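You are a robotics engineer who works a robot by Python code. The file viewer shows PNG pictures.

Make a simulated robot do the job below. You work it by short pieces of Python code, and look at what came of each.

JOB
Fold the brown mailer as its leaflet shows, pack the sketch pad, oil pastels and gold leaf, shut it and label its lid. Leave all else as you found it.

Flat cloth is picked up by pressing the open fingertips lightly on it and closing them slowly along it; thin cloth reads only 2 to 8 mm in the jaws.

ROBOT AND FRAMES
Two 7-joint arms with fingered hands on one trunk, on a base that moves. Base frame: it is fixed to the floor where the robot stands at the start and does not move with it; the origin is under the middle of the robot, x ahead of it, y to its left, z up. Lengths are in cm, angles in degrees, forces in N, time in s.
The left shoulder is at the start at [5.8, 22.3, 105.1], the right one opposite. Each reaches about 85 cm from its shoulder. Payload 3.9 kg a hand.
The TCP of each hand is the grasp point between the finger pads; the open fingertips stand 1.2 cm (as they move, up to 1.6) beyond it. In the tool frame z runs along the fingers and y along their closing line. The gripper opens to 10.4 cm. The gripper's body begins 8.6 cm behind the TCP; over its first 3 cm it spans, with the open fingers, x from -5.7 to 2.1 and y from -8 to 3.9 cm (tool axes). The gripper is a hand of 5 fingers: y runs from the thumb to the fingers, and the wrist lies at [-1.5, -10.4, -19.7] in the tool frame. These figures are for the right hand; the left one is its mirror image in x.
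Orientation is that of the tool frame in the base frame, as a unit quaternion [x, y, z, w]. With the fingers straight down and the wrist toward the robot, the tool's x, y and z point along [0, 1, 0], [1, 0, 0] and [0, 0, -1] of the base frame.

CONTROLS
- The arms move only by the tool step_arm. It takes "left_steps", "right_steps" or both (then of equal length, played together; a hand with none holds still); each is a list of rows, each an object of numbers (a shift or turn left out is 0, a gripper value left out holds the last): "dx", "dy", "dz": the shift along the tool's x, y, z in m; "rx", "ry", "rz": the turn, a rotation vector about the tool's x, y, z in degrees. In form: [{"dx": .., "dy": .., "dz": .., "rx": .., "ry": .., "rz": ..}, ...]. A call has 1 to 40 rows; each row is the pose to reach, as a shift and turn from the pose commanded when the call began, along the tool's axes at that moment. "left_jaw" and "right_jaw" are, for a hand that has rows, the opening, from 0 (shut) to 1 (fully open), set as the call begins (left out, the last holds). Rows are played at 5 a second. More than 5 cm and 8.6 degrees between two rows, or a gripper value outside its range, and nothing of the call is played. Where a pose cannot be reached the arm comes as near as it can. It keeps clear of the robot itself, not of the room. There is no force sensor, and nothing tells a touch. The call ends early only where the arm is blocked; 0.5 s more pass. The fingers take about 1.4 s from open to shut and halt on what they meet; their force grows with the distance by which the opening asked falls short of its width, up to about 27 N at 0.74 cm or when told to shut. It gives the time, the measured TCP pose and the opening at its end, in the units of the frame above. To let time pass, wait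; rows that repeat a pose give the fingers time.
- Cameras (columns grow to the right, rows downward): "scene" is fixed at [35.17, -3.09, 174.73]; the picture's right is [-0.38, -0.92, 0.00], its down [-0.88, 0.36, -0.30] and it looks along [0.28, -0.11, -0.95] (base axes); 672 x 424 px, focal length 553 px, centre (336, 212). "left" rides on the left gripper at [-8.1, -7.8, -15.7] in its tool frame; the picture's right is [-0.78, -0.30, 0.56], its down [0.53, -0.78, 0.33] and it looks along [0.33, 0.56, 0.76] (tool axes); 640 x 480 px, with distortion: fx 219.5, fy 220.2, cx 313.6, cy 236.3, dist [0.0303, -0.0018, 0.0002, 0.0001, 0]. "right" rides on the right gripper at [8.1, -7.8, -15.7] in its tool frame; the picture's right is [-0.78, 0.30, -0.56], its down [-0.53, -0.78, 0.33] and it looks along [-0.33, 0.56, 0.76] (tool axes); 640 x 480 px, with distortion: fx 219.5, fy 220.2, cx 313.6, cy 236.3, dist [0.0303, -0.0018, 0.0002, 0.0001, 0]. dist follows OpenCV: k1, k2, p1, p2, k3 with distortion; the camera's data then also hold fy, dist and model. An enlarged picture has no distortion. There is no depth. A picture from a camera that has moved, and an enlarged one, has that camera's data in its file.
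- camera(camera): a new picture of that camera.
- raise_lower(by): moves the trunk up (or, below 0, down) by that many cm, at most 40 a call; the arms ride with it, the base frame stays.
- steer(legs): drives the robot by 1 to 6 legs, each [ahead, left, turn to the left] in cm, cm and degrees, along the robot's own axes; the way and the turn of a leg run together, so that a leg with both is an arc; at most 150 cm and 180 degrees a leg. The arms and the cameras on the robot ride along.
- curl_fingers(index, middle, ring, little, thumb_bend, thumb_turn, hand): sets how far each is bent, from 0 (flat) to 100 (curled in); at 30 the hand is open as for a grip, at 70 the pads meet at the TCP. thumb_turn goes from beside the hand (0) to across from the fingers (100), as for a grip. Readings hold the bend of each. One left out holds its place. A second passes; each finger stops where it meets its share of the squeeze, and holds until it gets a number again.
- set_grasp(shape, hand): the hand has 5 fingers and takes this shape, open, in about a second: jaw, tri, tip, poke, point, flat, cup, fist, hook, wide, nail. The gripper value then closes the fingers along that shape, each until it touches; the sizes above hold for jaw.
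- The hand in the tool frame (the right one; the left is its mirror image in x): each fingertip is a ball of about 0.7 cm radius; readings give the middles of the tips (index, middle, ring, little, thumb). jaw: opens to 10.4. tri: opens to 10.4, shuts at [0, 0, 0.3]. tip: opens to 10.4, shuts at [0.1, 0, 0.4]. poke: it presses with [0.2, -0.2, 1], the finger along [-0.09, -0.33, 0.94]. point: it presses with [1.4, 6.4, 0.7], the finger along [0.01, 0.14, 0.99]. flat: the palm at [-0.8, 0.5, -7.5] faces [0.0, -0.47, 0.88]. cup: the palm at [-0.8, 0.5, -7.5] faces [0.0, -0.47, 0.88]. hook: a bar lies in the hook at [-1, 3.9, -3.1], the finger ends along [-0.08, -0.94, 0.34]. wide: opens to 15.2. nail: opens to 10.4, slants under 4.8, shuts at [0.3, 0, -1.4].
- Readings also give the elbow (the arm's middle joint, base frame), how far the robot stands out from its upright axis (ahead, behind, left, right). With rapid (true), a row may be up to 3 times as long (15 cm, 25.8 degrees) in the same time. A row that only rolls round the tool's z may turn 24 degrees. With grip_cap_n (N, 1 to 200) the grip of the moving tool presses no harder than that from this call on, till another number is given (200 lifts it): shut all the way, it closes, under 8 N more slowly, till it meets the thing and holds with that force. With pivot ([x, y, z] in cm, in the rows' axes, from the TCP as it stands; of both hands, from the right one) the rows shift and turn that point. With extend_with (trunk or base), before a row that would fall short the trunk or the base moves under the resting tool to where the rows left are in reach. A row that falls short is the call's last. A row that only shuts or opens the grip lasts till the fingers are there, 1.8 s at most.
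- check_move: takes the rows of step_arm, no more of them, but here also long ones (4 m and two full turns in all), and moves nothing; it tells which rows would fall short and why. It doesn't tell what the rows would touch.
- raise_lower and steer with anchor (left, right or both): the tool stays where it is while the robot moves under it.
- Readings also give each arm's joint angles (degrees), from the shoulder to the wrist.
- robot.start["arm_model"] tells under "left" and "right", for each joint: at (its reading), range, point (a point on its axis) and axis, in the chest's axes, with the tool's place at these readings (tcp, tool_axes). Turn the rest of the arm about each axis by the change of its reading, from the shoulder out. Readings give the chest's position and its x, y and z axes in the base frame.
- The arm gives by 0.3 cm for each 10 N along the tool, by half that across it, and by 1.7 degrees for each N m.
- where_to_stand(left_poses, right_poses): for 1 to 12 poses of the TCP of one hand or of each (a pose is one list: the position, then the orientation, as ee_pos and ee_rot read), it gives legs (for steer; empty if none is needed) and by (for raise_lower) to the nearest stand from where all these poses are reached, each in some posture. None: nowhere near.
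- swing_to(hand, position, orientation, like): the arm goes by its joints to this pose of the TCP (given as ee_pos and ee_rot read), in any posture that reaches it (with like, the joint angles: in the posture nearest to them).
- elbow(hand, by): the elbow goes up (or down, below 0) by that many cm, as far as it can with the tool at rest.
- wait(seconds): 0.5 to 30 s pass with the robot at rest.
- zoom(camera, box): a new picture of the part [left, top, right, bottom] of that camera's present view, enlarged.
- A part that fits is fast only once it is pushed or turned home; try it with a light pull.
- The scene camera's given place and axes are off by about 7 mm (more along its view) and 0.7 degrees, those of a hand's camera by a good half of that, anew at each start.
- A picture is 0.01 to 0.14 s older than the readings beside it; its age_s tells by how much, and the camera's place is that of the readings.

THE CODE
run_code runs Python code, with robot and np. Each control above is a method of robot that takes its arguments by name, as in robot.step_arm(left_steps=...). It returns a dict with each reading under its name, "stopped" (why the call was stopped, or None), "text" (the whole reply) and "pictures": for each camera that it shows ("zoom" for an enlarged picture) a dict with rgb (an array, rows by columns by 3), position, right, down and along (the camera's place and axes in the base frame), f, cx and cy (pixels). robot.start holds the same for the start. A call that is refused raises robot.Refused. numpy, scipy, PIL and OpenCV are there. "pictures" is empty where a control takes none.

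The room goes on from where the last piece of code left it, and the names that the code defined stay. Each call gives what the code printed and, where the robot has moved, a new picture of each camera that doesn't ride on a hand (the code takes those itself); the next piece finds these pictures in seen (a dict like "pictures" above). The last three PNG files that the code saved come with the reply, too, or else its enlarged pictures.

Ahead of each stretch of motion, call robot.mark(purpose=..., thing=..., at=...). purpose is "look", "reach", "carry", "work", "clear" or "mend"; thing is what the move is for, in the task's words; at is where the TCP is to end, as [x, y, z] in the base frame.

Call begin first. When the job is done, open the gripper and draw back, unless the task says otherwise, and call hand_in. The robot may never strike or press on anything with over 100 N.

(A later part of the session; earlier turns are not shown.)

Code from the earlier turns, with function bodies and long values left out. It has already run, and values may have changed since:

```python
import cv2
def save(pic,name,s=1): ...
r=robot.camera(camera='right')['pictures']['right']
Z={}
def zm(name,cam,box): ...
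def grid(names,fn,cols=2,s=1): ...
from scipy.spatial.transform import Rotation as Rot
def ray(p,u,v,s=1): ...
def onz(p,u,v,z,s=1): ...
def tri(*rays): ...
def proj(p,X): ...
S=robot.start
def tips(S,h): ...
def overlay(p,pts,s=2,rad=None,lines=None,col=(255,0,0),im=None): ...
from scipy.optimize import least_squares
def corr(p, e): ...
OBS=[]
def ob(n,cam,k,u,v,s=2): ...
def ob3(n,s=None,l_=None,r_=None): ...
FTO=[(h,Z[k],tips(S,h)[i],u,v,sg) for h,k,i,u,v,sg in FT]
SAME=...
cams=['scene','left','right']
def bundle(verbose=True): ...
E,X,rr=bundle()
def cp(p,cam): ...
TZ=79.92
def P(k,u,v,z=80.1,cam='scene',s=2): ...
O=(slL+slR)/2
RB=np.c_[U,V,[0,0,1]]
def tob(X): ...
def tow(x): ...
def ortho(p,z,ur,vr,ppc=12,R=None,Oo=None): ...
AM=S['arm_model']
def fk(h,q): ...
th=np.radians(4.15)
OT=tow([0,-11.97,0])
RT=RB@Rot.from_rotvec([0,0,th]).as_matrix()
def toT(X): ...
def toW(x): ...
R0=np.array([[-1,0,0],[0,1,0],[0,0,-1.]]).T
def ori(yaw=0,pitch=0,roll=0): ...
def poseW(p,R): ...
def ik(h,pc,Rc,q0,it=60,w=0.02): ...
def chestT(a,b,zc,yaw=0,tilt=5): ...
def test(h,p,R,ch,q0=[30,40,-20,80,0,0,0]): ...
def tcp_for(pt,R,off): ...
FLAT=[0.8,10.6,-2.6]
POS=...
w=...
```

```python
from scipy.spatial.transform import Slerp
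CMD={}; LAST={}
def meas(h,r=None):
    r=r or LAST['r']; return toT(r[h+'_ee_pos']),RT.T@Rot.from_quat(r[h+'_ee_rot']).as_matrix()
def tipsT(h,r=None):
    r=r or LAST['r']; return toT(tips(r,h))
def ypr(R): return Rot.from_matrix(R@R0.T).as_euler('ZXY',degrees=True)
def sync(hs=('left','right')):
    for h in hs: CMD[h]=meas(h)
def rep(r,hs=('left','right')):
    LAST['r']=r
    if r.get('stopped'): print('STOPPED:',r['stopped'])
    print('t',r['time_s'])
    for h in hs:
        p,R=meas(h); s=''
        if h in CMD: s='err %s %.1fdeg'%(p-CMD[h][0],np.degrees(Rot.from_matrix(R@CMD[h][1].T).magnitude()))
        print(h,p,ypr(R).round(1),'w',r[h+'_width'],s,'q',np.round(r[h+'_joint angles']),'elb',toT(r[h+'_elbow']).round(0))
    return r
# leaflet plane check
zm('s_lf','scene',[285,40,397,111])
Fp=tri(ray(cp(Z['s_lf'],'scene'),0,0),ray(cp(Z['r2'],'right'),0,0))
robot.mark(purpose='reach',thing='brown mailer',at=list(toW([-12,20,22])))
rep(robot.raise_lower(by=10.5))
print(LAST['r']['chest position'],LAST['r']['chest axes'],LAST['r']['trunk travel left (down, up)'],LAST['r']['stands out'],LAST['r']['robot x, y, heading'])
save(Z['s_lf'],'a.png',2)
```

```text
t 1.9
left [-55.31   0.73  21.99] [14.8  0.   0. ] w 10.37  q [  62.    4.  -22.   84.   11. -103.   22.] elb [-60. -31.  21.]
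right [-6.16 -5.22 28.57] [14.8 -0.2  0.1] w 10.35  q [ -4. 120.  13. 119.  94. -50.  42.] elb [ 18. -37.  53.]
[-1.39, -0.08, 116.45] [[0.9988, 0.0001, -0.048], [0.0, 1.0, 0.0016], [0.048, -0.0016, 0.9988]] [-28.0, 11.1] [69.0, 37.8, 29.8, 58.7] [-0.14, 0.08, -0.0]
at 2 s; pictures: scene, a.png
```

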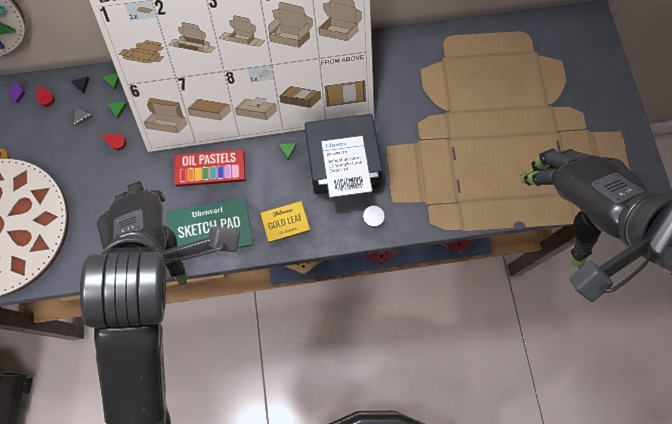

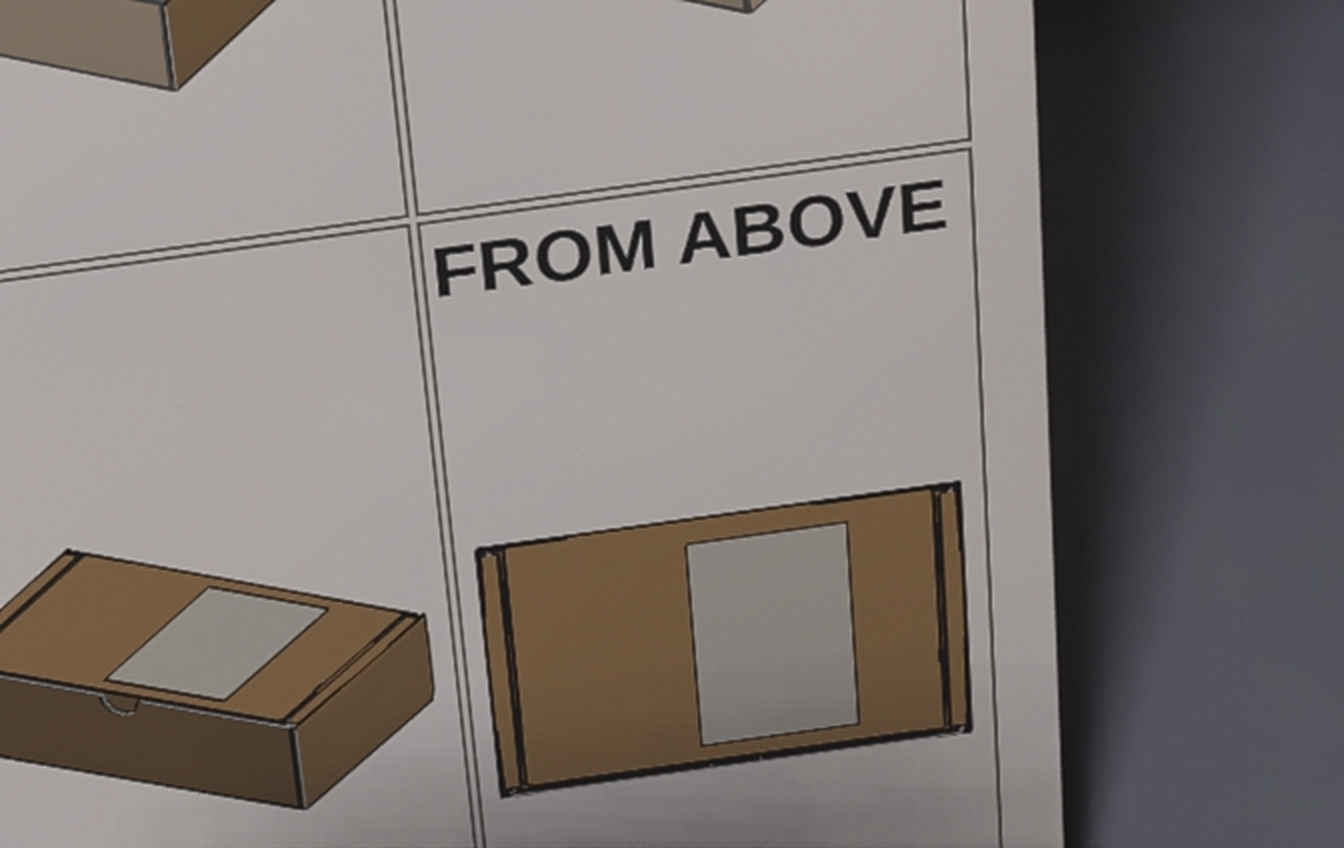

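```python
for a_,b_ in [((960,482),(1209,430)),((971,731),(1092,560)),((476,549),(1006,187))]:
    x,e=tri(ray(cp(Z['s_lf'],'scene'),*a_,2),ray(cp(Z['r2'],'right'),*b_,2)); print(toT(x),e)
H=cv2.getPerspectiveTransform(np.float32([(476,549),(960,482),(971,731),(501,796)]),np.float32([(-10.55,6.25),(10.55,6.25),(10.55,-6.25),(-10.55,-6.25)]))
print(cv2.perspectiveTransform(np.float32([[(685,545),(846,522),(859,723),(702,745)]]),H))
def zoomat(cam,ptT,half,name=None):
    """enlarged picture round a point of the table frame; half = half width in px of the base picture"""
    base=robot.camera(camera=cam)['pictures'][cam]
    u,v=proj(cp(base,cam),toW(ptT))[0]; Hh,Ww=base['rgb'].shape[:2]; hh=half*Hh/Ww
    u=np.clip(u,half,Ww-half); v=np.clip(v,hh,Hh-hh)
    z=robot.zoom(camera=cam,box=[int(u-half),int(v-hh),int(u+half),int(v+hh)])['pictures']['zoom']
    z['cam']=cam
    if name: Z[name]=z
    return z
def patch(p,Xc,half=1.2,ppc=25):
    g=np.arange(-half,half+1e-6,1/ppc); uu,vv=np.meshgrid(g,g)
    q=proj(p,Xc+np.c_[uu.ravel(),vv.ravel(),0*uu.ravel()]).astype(np.float32)-0.5
    Hh,Ww=p['rgb'].shape[:2]
    if q.min()<1 or q[:,0].max()>Ww-2 or q[:,1].max()>Hh-2: return None
    return cv2.remap(p['rgb'],q[:,0].reshape(uu.shape),q[:,1].reshape(uu.shape),cv2.INTER_CUBIC).astype(np.float32)
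def automatch(z,cam,names,thr=0.9):
    out=[]
    for n in names:
        ref=[o for o in OBS if o[0]==n and o[1]=='scene']
        if not ref: continue
        o=ref[0]; pr=cp(o[2],'scene'); Xr=onz(pr,o[3],o[4],X[n][2])
        A=patch(pr,Xr,0.8); pz=cp(z,cam); B=patch(pz,Xr,1.6)
        if A is None or B is None: continue
        m=cv2.matchTemplate(B,A,cv2.TM_CCOEFF_NORMED); j,i=np.unravel_index(m.argmax(),m.shape)
        if m.max()<thr or min(i,j)<1 or i>=m.shape[1]-1 or j>=m.shape[0]-1: continue
        di=0.5*(m[j,i-1]-m[j,i+1])/(m[j,i-1]-2*m[j,i]+m[j,i+1]); dj=0.5*(m[j-1,i]-m[j+1,i])/(m[j-1,i]-2*m[j,i]+m[j+1,i])
        d=(np.array([i+di,j+dj])-(m.shape[0]-1)/2)/25
        u,v=proj(pz,Xr+[d[0],d[1],0])[0]; out.append((n,cam,z,u,v)); print(n,d,round(float(m.max()),2),end='; ')
    print(); return out
TOP=[n for n in X if not n.endswith('b')]
VIEW2=[]
for cam,pt,half in [('left',[-48,13,0],90),('left',[-29,13,7],70),('right',[-14,11,0],70),('right',[-10,28,0],60),('right',[-35,10,3],80)]:
    z=zoomat(cam,pt,half); VIEW2+=automatch(z,cam,TOP)
```

```text
[-23.52  28.78   7.8 ] [0.03, 0.03]
[-23.51  26.58   4.25] [0.01, 0.01]
[-30.75  28.73   7.74] [0.01, 0.01]
[[[-1.52  5.04]
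  [ 5.52  5.07]
  [ 5.58 -5.05]
  [-1.45 -5.06]]]
gFL [ 0.04 -0.1 ] 0.99; oFL [-0.   -0.07] 0.95; oFR [ 0.05 -0.06] 0.96; oNL [ 0.04 -0.09] 0.96; oNR [ 0.   -0.05] 0.93; pFR [ 0.05 -0.07] 0.92; 
LFL [ 0.01 -0.1 ] 0.99; 
B0 [-0.    0.11] 0.97; B1 [0.02 0.11] 0.94; B10 [0.01 0.15] 0.97; B11 [0.   0.12] 0.97; B13 [0.   0.12] 0.98; B2 [0.01 0.11] 0.97; B3 [0.05 0.13] 0.96; B4 [-0.02  0.11] 0.96; B5 [-0.    0.11] 0.96; B6 [-0.    0.11] 0.97; B7 [0.01 0.11] 0.95; B9 [0.08 0.16] 0.97; 
B0 [-0.01  0.1 ] 0.98; B10 [-0.    0.15] 0.98; B11 [-0.    0.12] 0.98; B12 [0.   0.14] 0.97; B13 [-0.    0.12] 0.98; B2 [0.   0.11] 0.98; B4 [-0.02  0.11] 0.96; B5 [-0.01  0.11] 0.97; 
LFL [0.01 0.1 ] 0.99; LNL [0.01 0.08] 0.98; LNR [-0.02  0.08] 0.98; gFL [-0.    0.07] 0.99; gFR [-0.    0.08] 0.94; gNR [-0.02  0.07] 0.91;
at 2 s; pictures: 043_zoom.png, 045_zoom.png, 047_zoom.png
```

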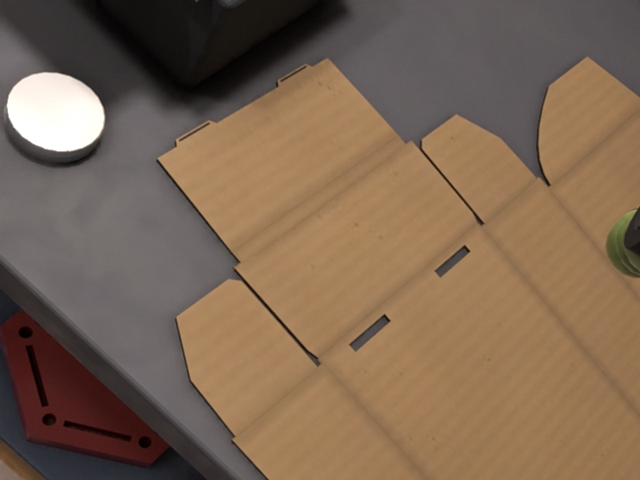

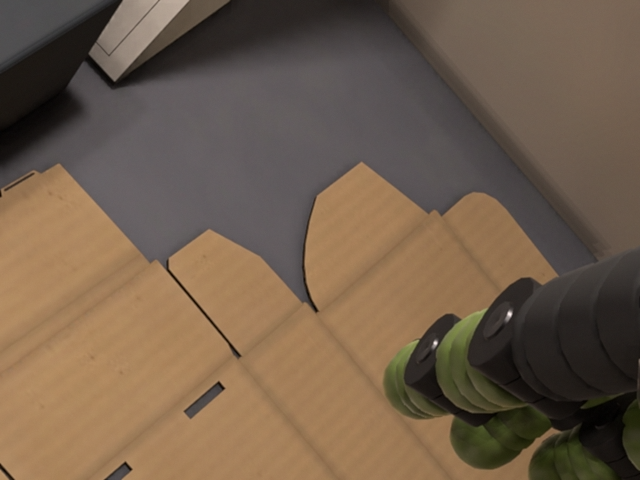

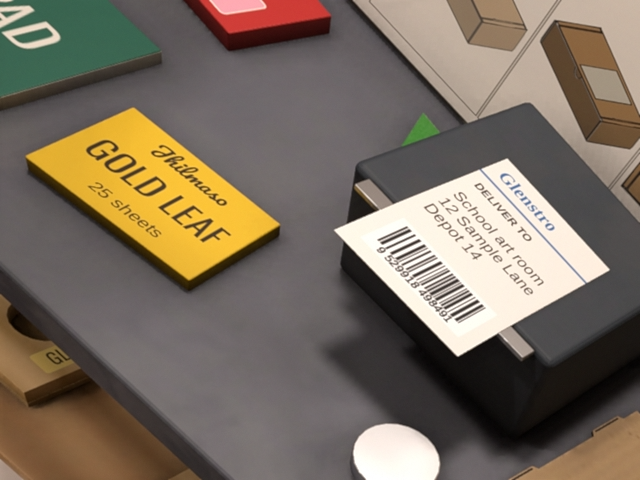

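```python
def leg_to(a,b,yaw=0):
    x,y,hd=LAST['r']['robot x, y, heading']
    tgt=toW([a,b,0])[:2]; hd1=np.degrees(np.arctan2(RT[1,1],RT[0,1]))+yaw; dth=np.radians(hd1-hd)
    d=tgt-[x,y]; an=np.radians(hd)+dth/2
    c=np.array([[np.cos(an),np.sin(an)],[-np.sin(an),np.cos(an)]])@d/np.sinc(dth/2/np.pi)
    return [round(float(c[0]),1),round(float(c[1]),1),round(float(np.degrees(dth)),1)]
lg=leg_to(-1,-40); print(lg)
robot.mark(purpose='reach',thing='brown mailer',at=list(toW([-12,21,22])))
rep(robot.steer(legs=[lg])); sync()
x,y,hd=LAST['r']['robot x, y, heading']; print(toT([x,y,0]),hd,toT(LAST['r']['chest position']),LAST['r']['stands out'])
def hands(fn='h.png',s=1.3):
    for c in ['left','right']: Z[c]=robot.camera(camera=c)['pictures'][c]
    grid(['left','right'],fn,2,s)
hands()
```

```text
[12.2, -30.0, -14.8]
t 4.8
left [-11.86  21.36  22.18] [-0.6  0.2  0. ] w 10.37  q [  62.    4.  -22.   84.   12. -103.   22.] elb [-25.  -8.  21.]
right [33.92  2.51 28.78] [-0.5  0.   0. ] w 10.35  q [ -4. 120.  12. 120.  94. -50.  43.] elb [ 49. -35.  53.]
[ -1.32 -40.09 -79.92] -15.2 [ -1.16 -41.58  36.73] [68.9, 37.9, 29.8, 58.7]
at 5 s; pictures: scene, h.png
```

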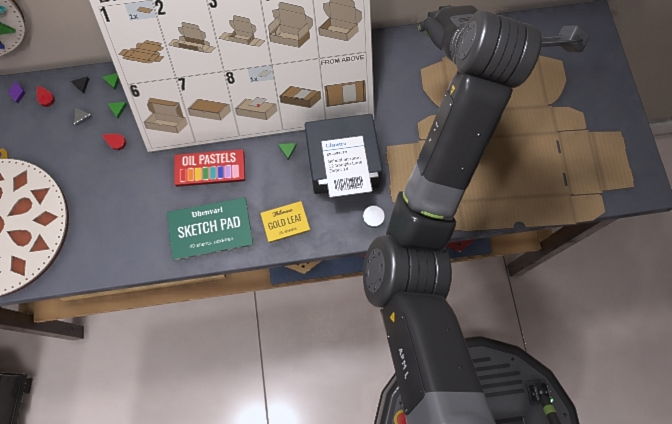

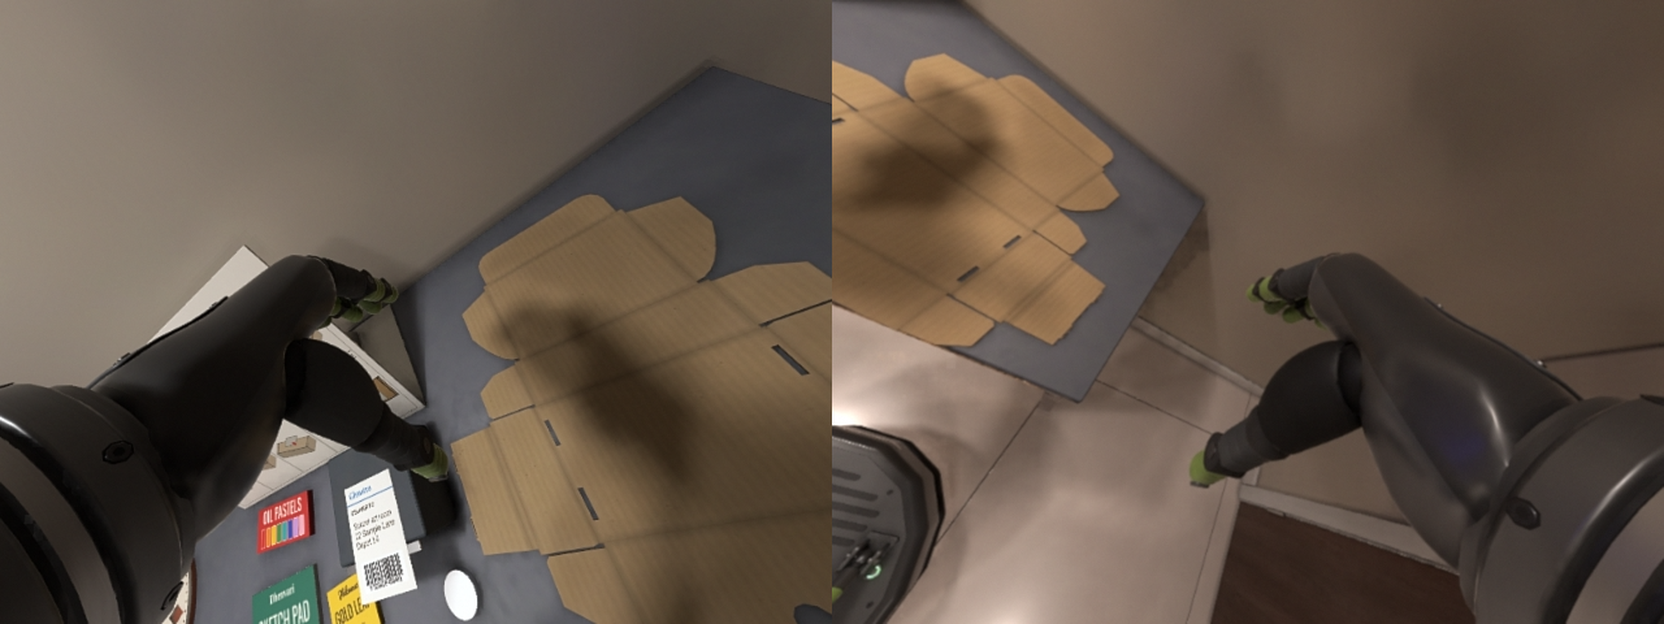

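```python
# more reference points seen by the scene camera
NEW={'R0':('b',528,286),'R1':('b',568,384),'R2':('b',580,543),'R3':('b',621,646),'R4':('b',1047,211),'R5':('b',747,62),'R6':('c',1219,286),'R7':('c',1017,215),'R8':('b',900,705),'R9':('b',788,200)}
for n,(k,u,v) in NEW.items(): ob(n,'scene',k,u,v); X[n]=P(k,u,v)
TOP=[n for n in X if not n.endswith('b')]
VIEW3=[]
for cam,pt,half in [('left',[-12,12,0],100),('left',[-29,13,7],70),('left',[10,18,0],100),('left',[0,32,0],110),('right',[15,14,0],80),('right',[0,25,0],100)]:
    z=zoomat(cam,pt,half); VIEW3+=automatch(z,cam,TOP,0.85)
```

```text
B0 [-0.04  0.36] 0.97; B2 [-0.07  0.33] 0.87; B4 [-0.04  0.31] 0.9; B5 [-0.06  0.31] 0.89; B6 [-0.06  0.31] 0.92; B7 [-0.07  0.32] 0.92; 
LFL [-0.03  0.44] 0.99; 
R0 [-0.02  0.29] 0.96; 
B10 [-0.01  0.37] 0.98; B11 [-0.03  0.35] 0.95; B12 [-0.02  0.36] 0.97; R7 [-0.05  0.32] 0.99; 
R0 [0.37 0.15] 0.89; R1 [0.37 0.15] 0.87; R2 [0.37 0.17] 0.91; R4 [0.36 0.1 ] 0.87; R5 [0.39 0.1 ] 0.9; R8 [0.36 0.17] 0.86; R9 [0.37 0.1 ] 0.9; 
B11 [0.45 0.19] 0.93; B12 [0.5 0.2] 0.95; R7 [0.36 0.04] 0.9;
at 5 s; pictures: 059_zoom.png, 061_zoom.png, 063_zoom.png
```

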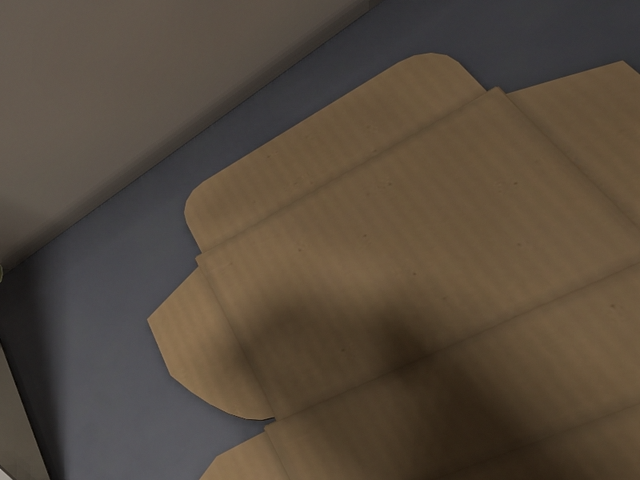

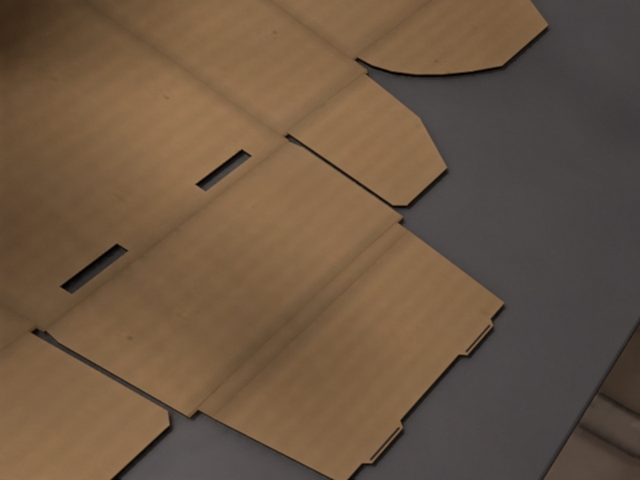

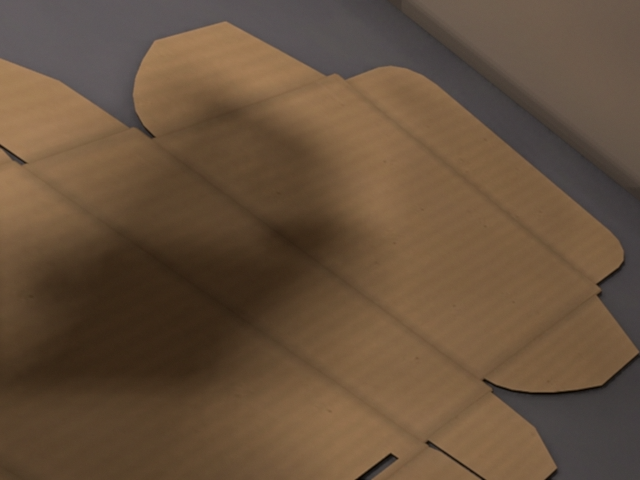

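```python
OBS+=VIEW2+VIEW3
def vid(o): return (o[1],tuple(np.round(o[2]['position'],0)))
def bundle2():
    names=sorted({o[0] for o in OBS if sum(1 for q in OBS if q[0]==o[0])>1})
    obs=[o for o in OBS if o[0] in names]
    views=sorted({vid(o) for o in obs if o[1]!='scene'}); nv=len(views)
    x0=np.r_[np.concatenate([E[c] for c in cams]),np.zeros(6*nv),np.array([X[n] for n in names]).ravel()]
    pics={}
    for o in obs: pics.setdefault(id(o[2]),[]).append(o)
    def res(x):
        Ee={c:x[6*i:6*i+6] for i,c in enumerate(cams)}; Vv={v:x[18+6*i:24+6*i] for i,v in enumerate(views)}
        Xx=dict(zip(names,x[18+6*nv:].reshape(-1,3))); r=[]
        for c in cams: r+=list(Ee[c]/(np.array([.5,.5,.9,.5,.5,.5]) if c=='scene' else np.array([.35,.35,.5,.35,.35,.35])))
        for v in views: r+=list(Vv[v]/np.array([.13,.13,.13,.12,.12,.12]))
        for L in pics.values():
            o=L[0]; q=corr(o[2],Ee[o[1]]+(Vv[vid(o)] if o[1]!='scene' else 0))
            r+=list((proj(q,np.array([Xx[a[0]] for a in L]))-np.array([a[3:5] for a in L])).ravel()/0.8)
        for h,p,T,u,v,sg in FTO:
            r+=list((proj(corr(p,Ee[h]),T)[0]-[u,v])/(sg*p['f']/((T-p['position'])@p['along'])))
        for g in SAME+[[n for n in names if n[0] in 'BR']]:
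            zs=np.array([Xx[n][2] for n in g]); r+=list((zs-zs.mean())/0.05)
        r.append((Xx['B4'][2]-Xx['gNRb'][2]-0.2)/0.1)
        return np.array(r)
    s=least_squares(res,x0,loss='soft_l1',max_nfev=25)
    print(s.cost,len(s.fun))
    for i,v in enumerate(views): print(v,s.x[18+6*i:24+6*i])
    return {c:s.x[6*i:6*i+6] for i,c in enumerate(cams)},dict(zip(names,s.x[18+6*nv:].reshape(-1,3)))
E2,X2=bundle2(); print(E2)
for n in ['B0','B4','B7','B12','R0','R3','R4','gNRb','gFL','oFL','LNR']: print(n,toT(X2[n]),X2[n]-X[n])
```

```text
24.232992731927887 395
('left', (np.float64(54.0), np.float64(3.0), np.float64(107.0))) [ 0.01 -0.01 -0.05 -0.   -0.   -0.01]
('left', (np.float64(54.0), np.float64(3.0), np.float64(118.0))) [-0.01  0.07  0.01 -0.06 -0.   -0.01]
('left', (np.float64(60.0), np.float64(-42.0), np.float64(118.0))) [ 0.03 -0.07  0.02  0.07  0.01 -0.  ]
('right', (np.float64(35.0), np.float64(-66.0), np.float64(125.0))) [-0.05  0.12 -0.02  0.01 -0.08 -0.06]
('right', (np.float64(35.0), np.float64(-27.0), np.float64(114.0))) [ 0.01 -0.11  0.02  0.01  0.02  0.01]
('right', (np.float64(35.0), np.float64(-27.0), np.float64(124.0))) [ 0.06 -0.02  0.   -0.01  0.03  0.02]
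{'scene': array([-0.54,  0.23,  0.66, -0.18,  0.04,  0.36]), 'left': array([ 0.49, -0.16,  0.04,  0.02,  0.1 , -0.34]), 'right': array([-0.09, -0.18,  0.87,  0.1 , -0.3 , -0.38])}
B0 [-20.67  18.99   0.39] [-0.02  0.07  0.22]
B4 [-8.84 17.13  0.38] [0.03 0.1  0.2 ]
B7 [-9.02  8.19  0.39] [0.05 0.07 0.21]
B12 [-6.89 35.93  0.36] [-0.09  0.21  0.34]
R0 [10.48 15.74  0.38] [0.09 0.17 0.2 ]
Traceback (most recent call last):
  File "code17", line 29, in <module>
    for n in ['B0','B4','B7','B12','R0','R3','R4','gNRb','gFL','oFL','LNR']: print(n,toT(X2[n]),X2[n]-X[n])
                                                                                         ~~^^^
KeyError: 'R3'
at 5 s; pictures: none, as the robot has not moved
```

```python
E=E2; X.update(X2); TZ=80.12
def P(k,u,v,z=80.3,cam='scene',s=2): return onz(cp(Z[k],cam),u,v,z,s)
slL=np.mean([P('a',614,138),P('a',633,137),P('a',648,239),P('a',628,240),P('a',651,398),P('a',671,396),P('a',686,502),P('a',665,504)],0)
slR=np.mean([P('b',528,286),P('b',546,284),P('b',568,384),P('b',549,387),P('b',580,543),P('b',599,541),P('b',621,646),P('b',602,648)],0)
O=(slL+slR)/2; U=(slR-slL); print(np.linalg.norm(U)); U/=np.linalg.norm(U); V=np.cross([0,0,1],U); O[2]=TZ; RB=np.c_[U,V,[0,0,1]]
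ed=[P(k,u,v,TZ,cam) for k,cam,pts in [('s_edge','scene',[(0,237),(400,180),(700,137),(1344,52)]),('r1','right',[(0,622)]),('r_room','right',[(648,497)]),('r_it','right',[(0,128),(860,958)]),('l_it','left',[(60,958),(1279,715)])] for u,v in pts]
eb=np.array([tob(e) for e in ed]); k_,c_=np.polyfit(eb[:,0],eb[:,1],1); print(np.degrees(np.arctan(k_)),c_,eb[:,1]-k_*eb[:,0]-c_)
OT=tow([0,c_,0]); RT=RB@Rot.from_rotvec([0,0,np.arctan(k_)]).as_matrix()
BOX=np.r_[toT(O)[:2],-np.degrees(np.arctan(k_))]; print('box',BOX)
def RZ(d): return Rot.from_euler('z',d,degrees=True).as_matrix()
def bx(p,B=None):
    B=BOX if B is None else B; return np.r_[B[:2],0]+np.array(p,float)@RZ(B[2]).T
def unbx(p,B=None):
    B=BOX if B is None else B; return (np.array(p,float)-np.r_[B[:2],0])@RZ(B[2])
from scipy.ndimage import gaussian_filter1d
def dense(start,wps,off=(0,0,0)):
    """wps: (point,R) of the tool point 'off'; returns dense TCP poses"""
    off=np.array(off,float); W=[(start[0]+start[1]@off,start[1])]+[(np.array(p,float),R) for p,R in wps]
    ps=[W[0][0]];Rs=[W[0][1]]
    for (p0,Ra),(p1,Rb) in zip(W,W[1:]):
        rv=Rot.from_matrix(Rb@Ra.T).as_rotvec(); n=max(2,int(np.linalg.norm(p1-p0)/0.1+np.degrees(np.linalg.norm(rv))/0.4))
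        t=np.arange(1,n+1)/n
        ps+=list(p0+np.outer(t,p1-p0)); Rs+=list(Rot.from_rotvec(np.outer(t,rv)).as_matrix()@Ra)
    ps=np.array(ps);Rs=np.array(Rs); return ps-Rs@off,Rs,ps
def plan(h,wps,off=(0,0,0),v=3.0,w=7.0,n=None,start=None):
    st=start or CMD[h]; ps,Rs,pt=dense(st,wps,off)
    dp=np.linalg.norm(np.diff(ps,axis=0),axis=1); dq=np.linalg.norm(np.diff(pt,axis=0),axis=1)
    da=np.degrees(Rot.from_matrix(Rs[1:]@Rs[:-1].transpose(0,2,1)).magnitude())
    s=np.r_[0,np.cumsum(np.maximum.reduce([dp/4.5,dq/v,da/w])+1e-9)]
    N=n or max(1,int(np.ceil(s[-1]+(1.0 if s[-1]>2 else 0))))
    wt=np.ones(N)
    if N>3: wt[0]=wt[-1]=0.5
    idx=np.clip(np.searchsorted(s,np.cumsum(wt)/wt.sum()*s[-1]-1e-9),0,len(s)-1); idx[-1]=len(s)-1
    return [(ps[i],Rs[i]) for i in idx]
def rows(h,poses):
    p0,Ra=CMD[h]; out=[]
    for p,R in poses:
        d=Ra.T@(p-p0)/100; rv=np.degrees(Rot.from_matrix(Ra.T@R).as_rotvec())
        out.append(dict(zip(['dx','dy','dz','rx','ry','rz'],map(float,np.r_[d,rv]))))
    return out
def both(L,R_,kl={},kr={}):
    n=max(len(plan('left',L,**kl)),len(plan('right',R_,**kr)))
    return plan('left',L,n=n,**kl),plan('right',R_,n=n,**kr)
def check(L=None,R_=None):
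    kw={}
    if L: kw['left_steps']=rows('left',L)
    if R_: kw['right_steps']=rows('right',R_)
    t=robot.check_move(**kw)['text']; print(len(L or R_),'rows:',t); return t
def go(L=None,R_=None,lj=None,rj=None,**kw):
    n=len(L or R_)
    for i in range(0,n,40):
        k=dict(kw)
        if L: k['left_steps']=rows('left',L[i:i+40])
        if R_: k['right_steps']=rows('right',R_[i:i+40])
        if lj is not None and i==0: k['left_jaw']=lj
        if rj is not None and i==0: k['right_jaw']=rj
        r=robot.step_arm(**k)
        if L: CMD['left']=L[i:i+40][-1]
        if R_: CMD['right']=R_[i:i+40][-1]
        if r.get('stopped'): print(r['text']); break
    return rep(r)
def mark(purpose,thing,poses): robot.mark(purpose=purpose,thing=thing,at=[round(float(x),1) for x in toW(poses[-1][0])])
sync()
robot.mark(purpose='reach',thing='brown mailer',at=list(toW(CMD['right'][0])))
rep(robot.set_grasp(shape='flat',hand='right'))
print(LAST['r']['right_fingertips'],LAST['r']['right_bend'])
hands()
```

```text
19.3826355881372
4.242405498564791 -11.92490477592271 [ 0.02  0.06  0.11 -0.15  0.07 -0.   -0.09 -0.06 -0.12  0.16]
box [ 0.88 11.89 -4.24]
t 5.8
left [-11.68  21.25  21.78] [-0.8  0.1  0.2] w 10.37 err [-0.   -0.06 -0.2 ] 0.2deg q [  62.    4.  -22.   84.   12. -103.   22.] elb [-24.  -8.  21.]
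right [34.09  2.41 28.38] [-0.8  0.   0. ] w 0.0 err [ 0.06  0.1  -0.2 ] 0.1deg q [ -4. 120.  12. 119.  94. -50.  43.] elb [ 49. -35.  52.]
[[1.12, 9.02, -1.82], [-1.0, 10.4, -1.73], [-3.24, 9.42, -2.02], [-5.29, 7.18, -3.16], [4.74, 5.29, -4.55]] [4.0, 1.0, 3.0, 5.0, 32.0, 6.0]
at 6 s; pictures: scene, h.png
```

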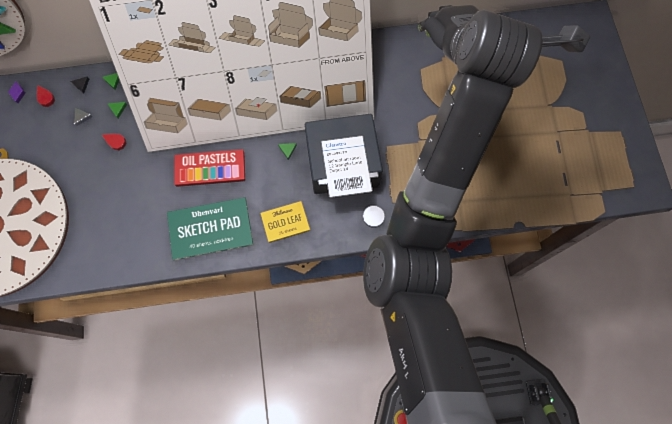

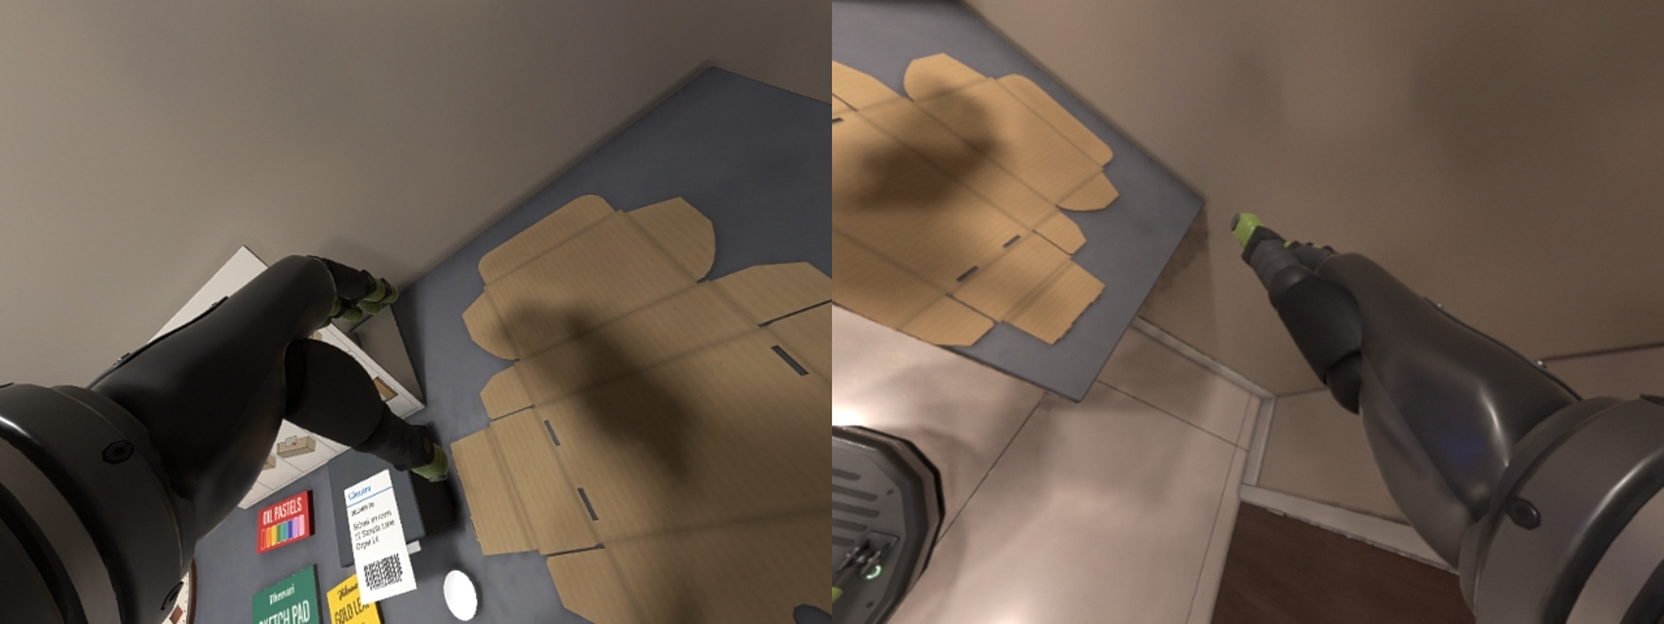

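```python
rep(robot.curl_fingers(hand='right',thumb_bend=90,thumb_turn=25))
print(LAST['r']['right_fingertips'],LAST['r']['right_bend'])
IDX=np.array([1.12,9.02,-1.82])
pL=bx([-3,-2.7,4.0]); RL=ori(-19)
Rr=ori(72,5)
L,R_=both([([-5,13,12],ori(-14)),(pL,RL)],[([28,13,16],ori(45,0)),([26,15,7],Rr)],dict(v=3),dict(off=IDX,v=3))
check(L,R_)
hands()
```

```text
t 7.8
left [-11.68  21.25  21.79] [-0.8  0.1  0.2] w 10.37 err [-0.   -0.06 -0.19] 0.2deg q [  62.    4.  -22.   84.   12. -103.   22.] elb [-24.  -8.  21.]
right [34.13  2.31 28.56] [-0.8  0.   0. ] w 6.08 err [ 0.09  0.   -0.02] 0.1deg q [ -3. 120.  13. 120.  94. -50.  43.] elb [ 49. -35.  53.]
[[1.13, 9.21, -1.89], [-1.08, 10.54, -1.98], [-3.28, 9.84, -2.36], [-5.41, 7.29, -3.36], [5.32, 3.23, -3.9]] [3.0, 0.0, 0.0, 3.0, 93.0, 25.0]
12 rows: right hand would fall short: row 11, 12 (row 11: joint 1, 5 at its end (1 is at the shoulder); short by 2.5 cm and 6.0 degrees; another posture of the arm reaches the last pose; with extend_with the robot looks for a place from which the rows are in reach)
left fingertips at the last pose, as now bent (base frame): [[60.7, -45.9, 83.9], [61.7, -44.6, 83.8], [62.7, -43.2, 84.2], [63.3, -41.8, 86.1], [51.3, -39.0, 84.0]]
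right fingertips at the last pose, as now bent (base frame): [[54.7, -71.0, 87.3], [57.3, -71.0, 87.5], [58.7, -72.9, 87.8], [59.0, -76.2, 88.5], [47.8, -73.9, 88.7]]
at 8 s; pictures: scene, h.png
```

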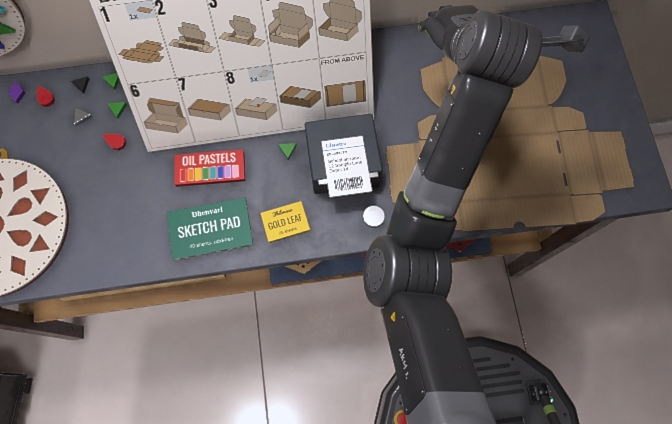

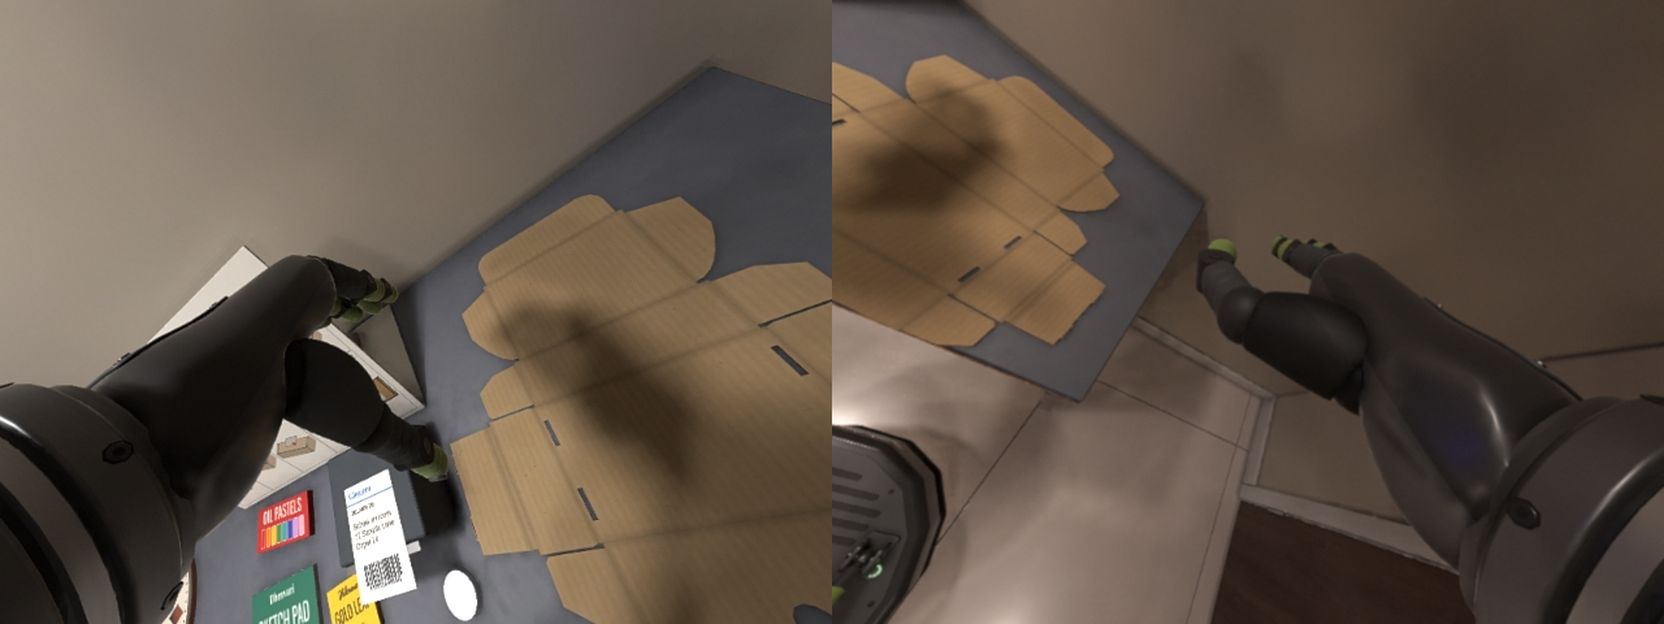

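```python
IDX=np.array([1.13,9.21,-1.89])
def chest(r=None):
    r=r or LAST['r']; return toT(r['chest position']),RT.T@np.array(r['chest axes']).T
def ikT(h,p,R,q0):
    c,Rc=chest(); q,e=ik(h,Rc.T@(np.array(p)-c),Rc.T@R,q0); pts=fk(h,q)[2]
    return q,e,c+Rc@pts[3],c+Rc@pts[5]
q=[45,45,-55,85,100,-60,-60]
for pt,R in [([27,15,11],ori(65,5)),([18,16,1.3],ori(75,5)),([11,16.5,1.3],ori(80,5)),([11,15,4.5],ori(88,5)),([11,10.5,6.4],ori(95,5)),([11,6,5.5],ori(95,5))]:
    q,e,el,wr=ikT('right',tcp_for(pt,R,IDX),R,q); print(pt,q.round(0),round(e,3),el.round(0),wr.round(0))
R=ori(65,5); p=tcp_for([27,15,11],R,IDX); q=ikT('right',p,R,[45,45,-55,85,100,-60,-60])[0]
pw=poseW(p,R)
robot.mark(purpose='reach',thing='brown mailer lid',at=pw[:3])
r=robot.swing_to(hand='right',position=pw[:3],orientation=pw[3:],like=[float(x) for x in q])
CMD['right']=(p,R); rep(r)
L=plan('left',[([-5,13,12],ori(-14)),(pL,RL)],v=3.5)
mark('reach','brown mailer floor panel',L); go(L,lj=0.37)
print(LAST['r']['left_fingertips'],[unbx(t) for t in tipsT('left')])
hands()
```

```text
[27, 15, 11] [ 56.  56. -47.  69. 105. -74. -65.] 0.0 [ 48. -22.  26.] [47.  8. 27.]
[18, 16, 1.3] [ 55.  40. -52.  56. 101. -71. -77.] 0.0 [ 41. -17.  22.] [39. 13. 17.]
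[11, 16.5, 1.3] [ 58.  33. -54.  54.  99. -71. -76.] 0.0 [ 38. -14.  21.] [32. 15. 17.]
[11, 15, 4.5] [ 62.  32. -55.  52. 100. -78. -81.] 0.0 [ 37. -13.  23.] [32. 17. 21.]
[11, 10.5, 6.4] [ 61.  36. -55.  63. 102. -82. -80.] 0.0 [ 39. -14.  23.] [32. 15. 22.]
[11, 6, 5.5] [ 55.  43. -54.  77. 102. -78. -75.] 0.0 [ 43. -18.  22.] [32. 10. 22.]
t 10.5
left [-11.67  21.23  21.8 ] [-0.8  0.1  0.2] w 10.37 err [ 0.   -0.08 -0.18] 0.2deg q [  62.    4.  -22.   84.   11. -103.   22.] elb [-25.  -9.  21.]
right [35.52 12.25  8.19] [65.   5.   0.2] w 6.12 err [-0.12  0.03 -0.12] 0.2deg q [ 54.  55. -42.  70. 102. -76. -64.] elb [ 47. -22.  25.]
t 13.4
left [-2.39  9.41  4.06] [-19.   -0.2  -0. ] w 3.71 err [-0.09 -0.01  0.06] 0.2deg q [ 41.  14. -46. 102.  18. -86.  33.] elb [-30. -17.  12.]
right [35.55 12.26  8.21] [64.7  5.   0.2] w 6.12 err [-0.09  0.04 -0.1 ] 0.4deg q [ 55.  55. -44.  70. 103. -75. -64.] elb [ 47. -22.  25.]
[[-0.65, 2.68, 0.46], [1.09, 2.54, 0.38], [2.69, 2.69, -0.09], [4.28, 2.89, -1.25], [0.0, -2.78, 0.31]] [array([-1.77, -0.29,  3.59]), array([-3.49,  0.02,  3.67]), array([-5.  ,  0.57,  4.14]), array([-6.49,  1.17,  5.3 ]), array([-3.79, -5.4 ,  3.76])]
at 13 s; pictures: scene, h.png
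```

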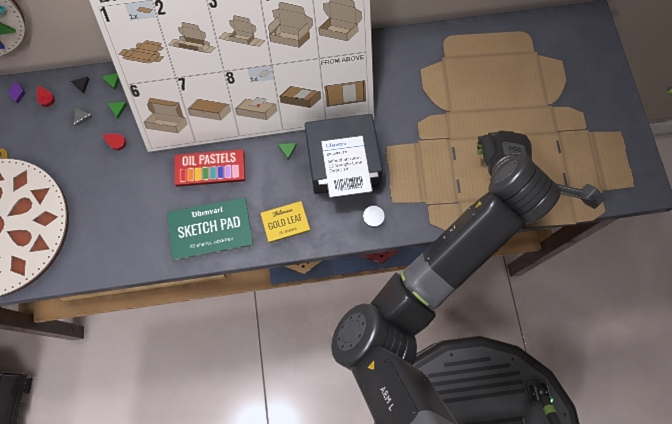

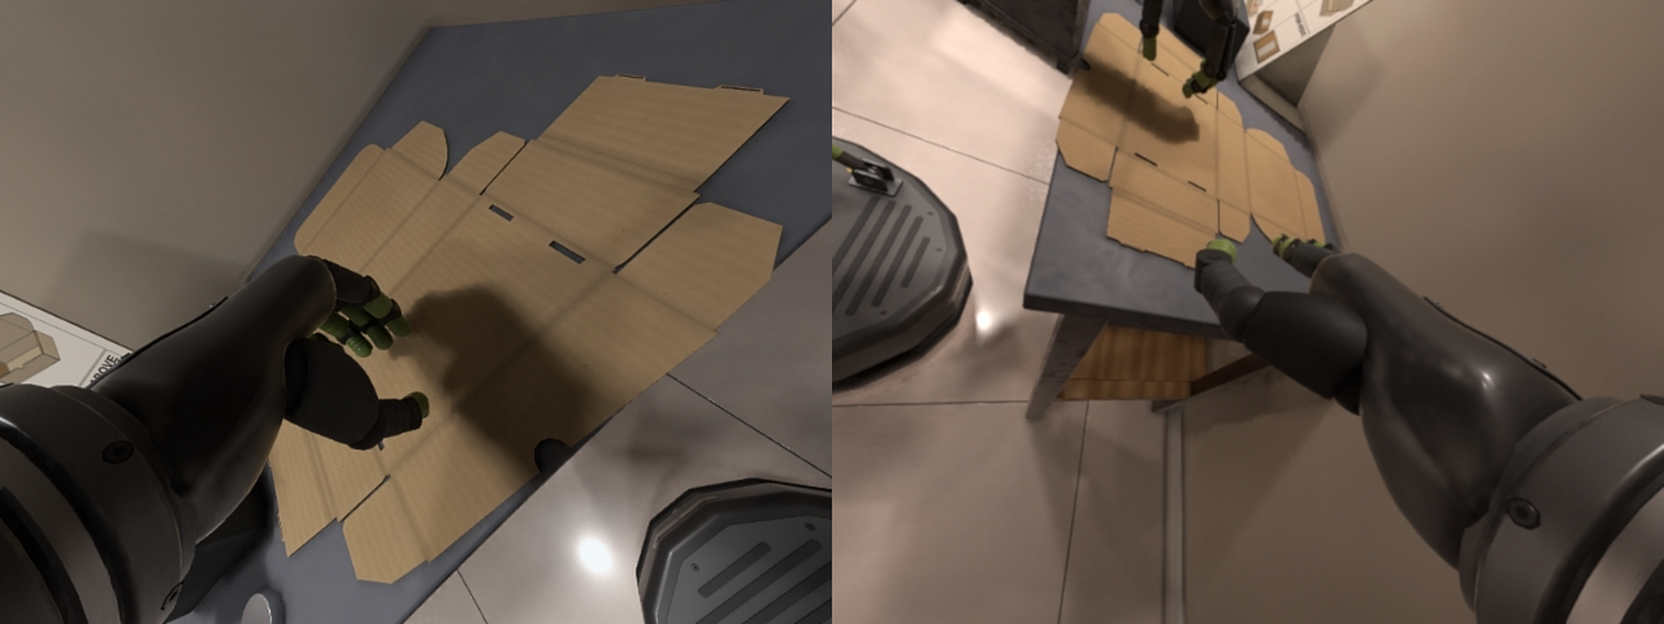

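```python
def mirror(poly): return [(-u,v) for u,v in poly]
PAN={} # name: (parent, hinge point, axis (folding up = positive), outline)
PAN['floor']=(None,None,None,[(-10.36,-6.08),(10.36,-6.08),(10.36,6.08),(-10.36,6.08)])
PAN['F']=('floor',(0,-6.08),(-1,0,0),[(-10.1,-6.08),(-10.1,-11.57),(-1.08,-11.57),(0,-10.5),(1.08,-11.57),(10.1,-11.57),(10.1,-6.08)])
PAN['B']=('floor',(0,6.08),(1,0,0),[(-10.07,6.08),(-10.07,11.57),(10.07,11.57),(10.07,6.08)])
PAN['lid']=('B',(0,11.57),(1,0,0),[(-9.28,11.57),(-9.28,23.35),(9.28,23.35),(9.28,11.57)])
PAN['tuck']=('lid',(0,23.35),(1,0,0),[(-8.76,23.35),(-8.76,26.1),(-8.1,27.6),(-6.6,28.2),(6.6,28.2),(8.1,27.6),(8.76,26.1),(8.76,23.35)])
ear=[(10.08,6.38),(15.27,6.38),(15.66,6.78),(15.66,9.77),(13.19,11.15),(10.08,11.36)]
for sd,sg in [('R',1),('L',-1)]:
    m=lambda poly:[(sg*u,v) for u,v in poly]
    PAN['eB'+sd]=('B',(sg*10.08,0),(0,-sg,0),m(ear)); PAN['eF'+sd]=('F',(sg*10.08,0),(0,-sg,0),m([(u,-v) for u,v in ear]))
    PAN['o'+sd]=('floor',(sg*10.36,0),(0,-sg,0),m([(10.36,-6.08),(10.9,-6.2),(15.93,-6.2),(15.93,6.2),(10.9,6.2),(10.36,6.08)]))
    PAN['s'+sd]=('o'+sd,(sg*15.93,0),(0,-sg,0),m([(15.93,-5.79),(16.55,-5.75),(16.55,5.75),(15.93,5.79)]))
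    PAN['i'+sd]=('s'+sd,(sg*16.55,0),(0,-sg,0),m([(16.55,-5.75),(21.84,-5.49),(21.84,-4.4),(22.15,-4.2),(22.15,-2.2),(21.84,-2),(21.84,2),(22.15,2.2),(22.15,4.2),(21.84,4.4),(21.84,5.49),(16.55,5.75)]))
    PAN['w'+sd]=('lid',(sg*9.28,0),(0,-sg,0),m([(9.28,11.8),(10.3,12.1),(11.5,13.06),(12.33,14.1),(13.82,16.82),(13.82,21.05),(9.28,22.63)]))
    for k,s2 in enumerate([1,-1]): PAN['slot%s%d'%(sd,k)]=('floor',(0,0),(1,0,0),m([(9.46,s2*1.92),(9.92,s2*1.92),(9.92,s2*4.46),(9.46,s2*4.46)]))
ANG={}
def ptf(name,A):
    par,hp,ax,_=PAN[name]
    if par is None:
        R=Rot.from_euler('x',A.get('tip',0),degrees=True).as_matrix(); h=np.array([0,-BOX[1],0]); return R,h-R@h+[0,0,A.get('dz',0)]
    Rp,tp=ptf(par,A); R=Rot.from_rotvec(np.array(ax,float)*np.radians(A.get(name,0))).as_matrix(); h=np.array([hp[0],hp[1],0.12])
    return Rp@R,Rp@(h-R@h)+tp
def ppt(name,uv,A=None,B=None,z=0.18):
    A=ANG if A is None else A; R,t=ptf(name,A); uv=np.atleast_2d(uv)
    return np.array([bx(R@np.r_[q[:2],z]+t,B) for q in uv])
def outline(A=None,B=None,names=None):
    out=[]
    for n in names or PAN:
        q=ppt(n,PAN[n][3]+PAN[n][3][:1],A,B)
        q=np.vstack([np.linspace(a,b,5)[:-1] for a,b in zip(q,q[1:])]+[q[-1:]]); out.append(toW(q))
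    return out
def view(cam,ptT,half,name,model=True,s=2,A=None,fn=None):
    z=zoomat(cam,ptT,half,name); p=cp(z,cam)
    ls=[L for L in outline(A) if ((L-p['position'])@p['along']).min()>1] if model else None
    im=overlay(p,None,s,lines=ls,col=(0,255,255)); im.save(fn or name+'.png'); return z
view('left',bx([8,0,0]),170,'a'); view('right',bx([5,3,0]),120,'b');
```

```text
at 13 s; pictures: a.png, b.png
```

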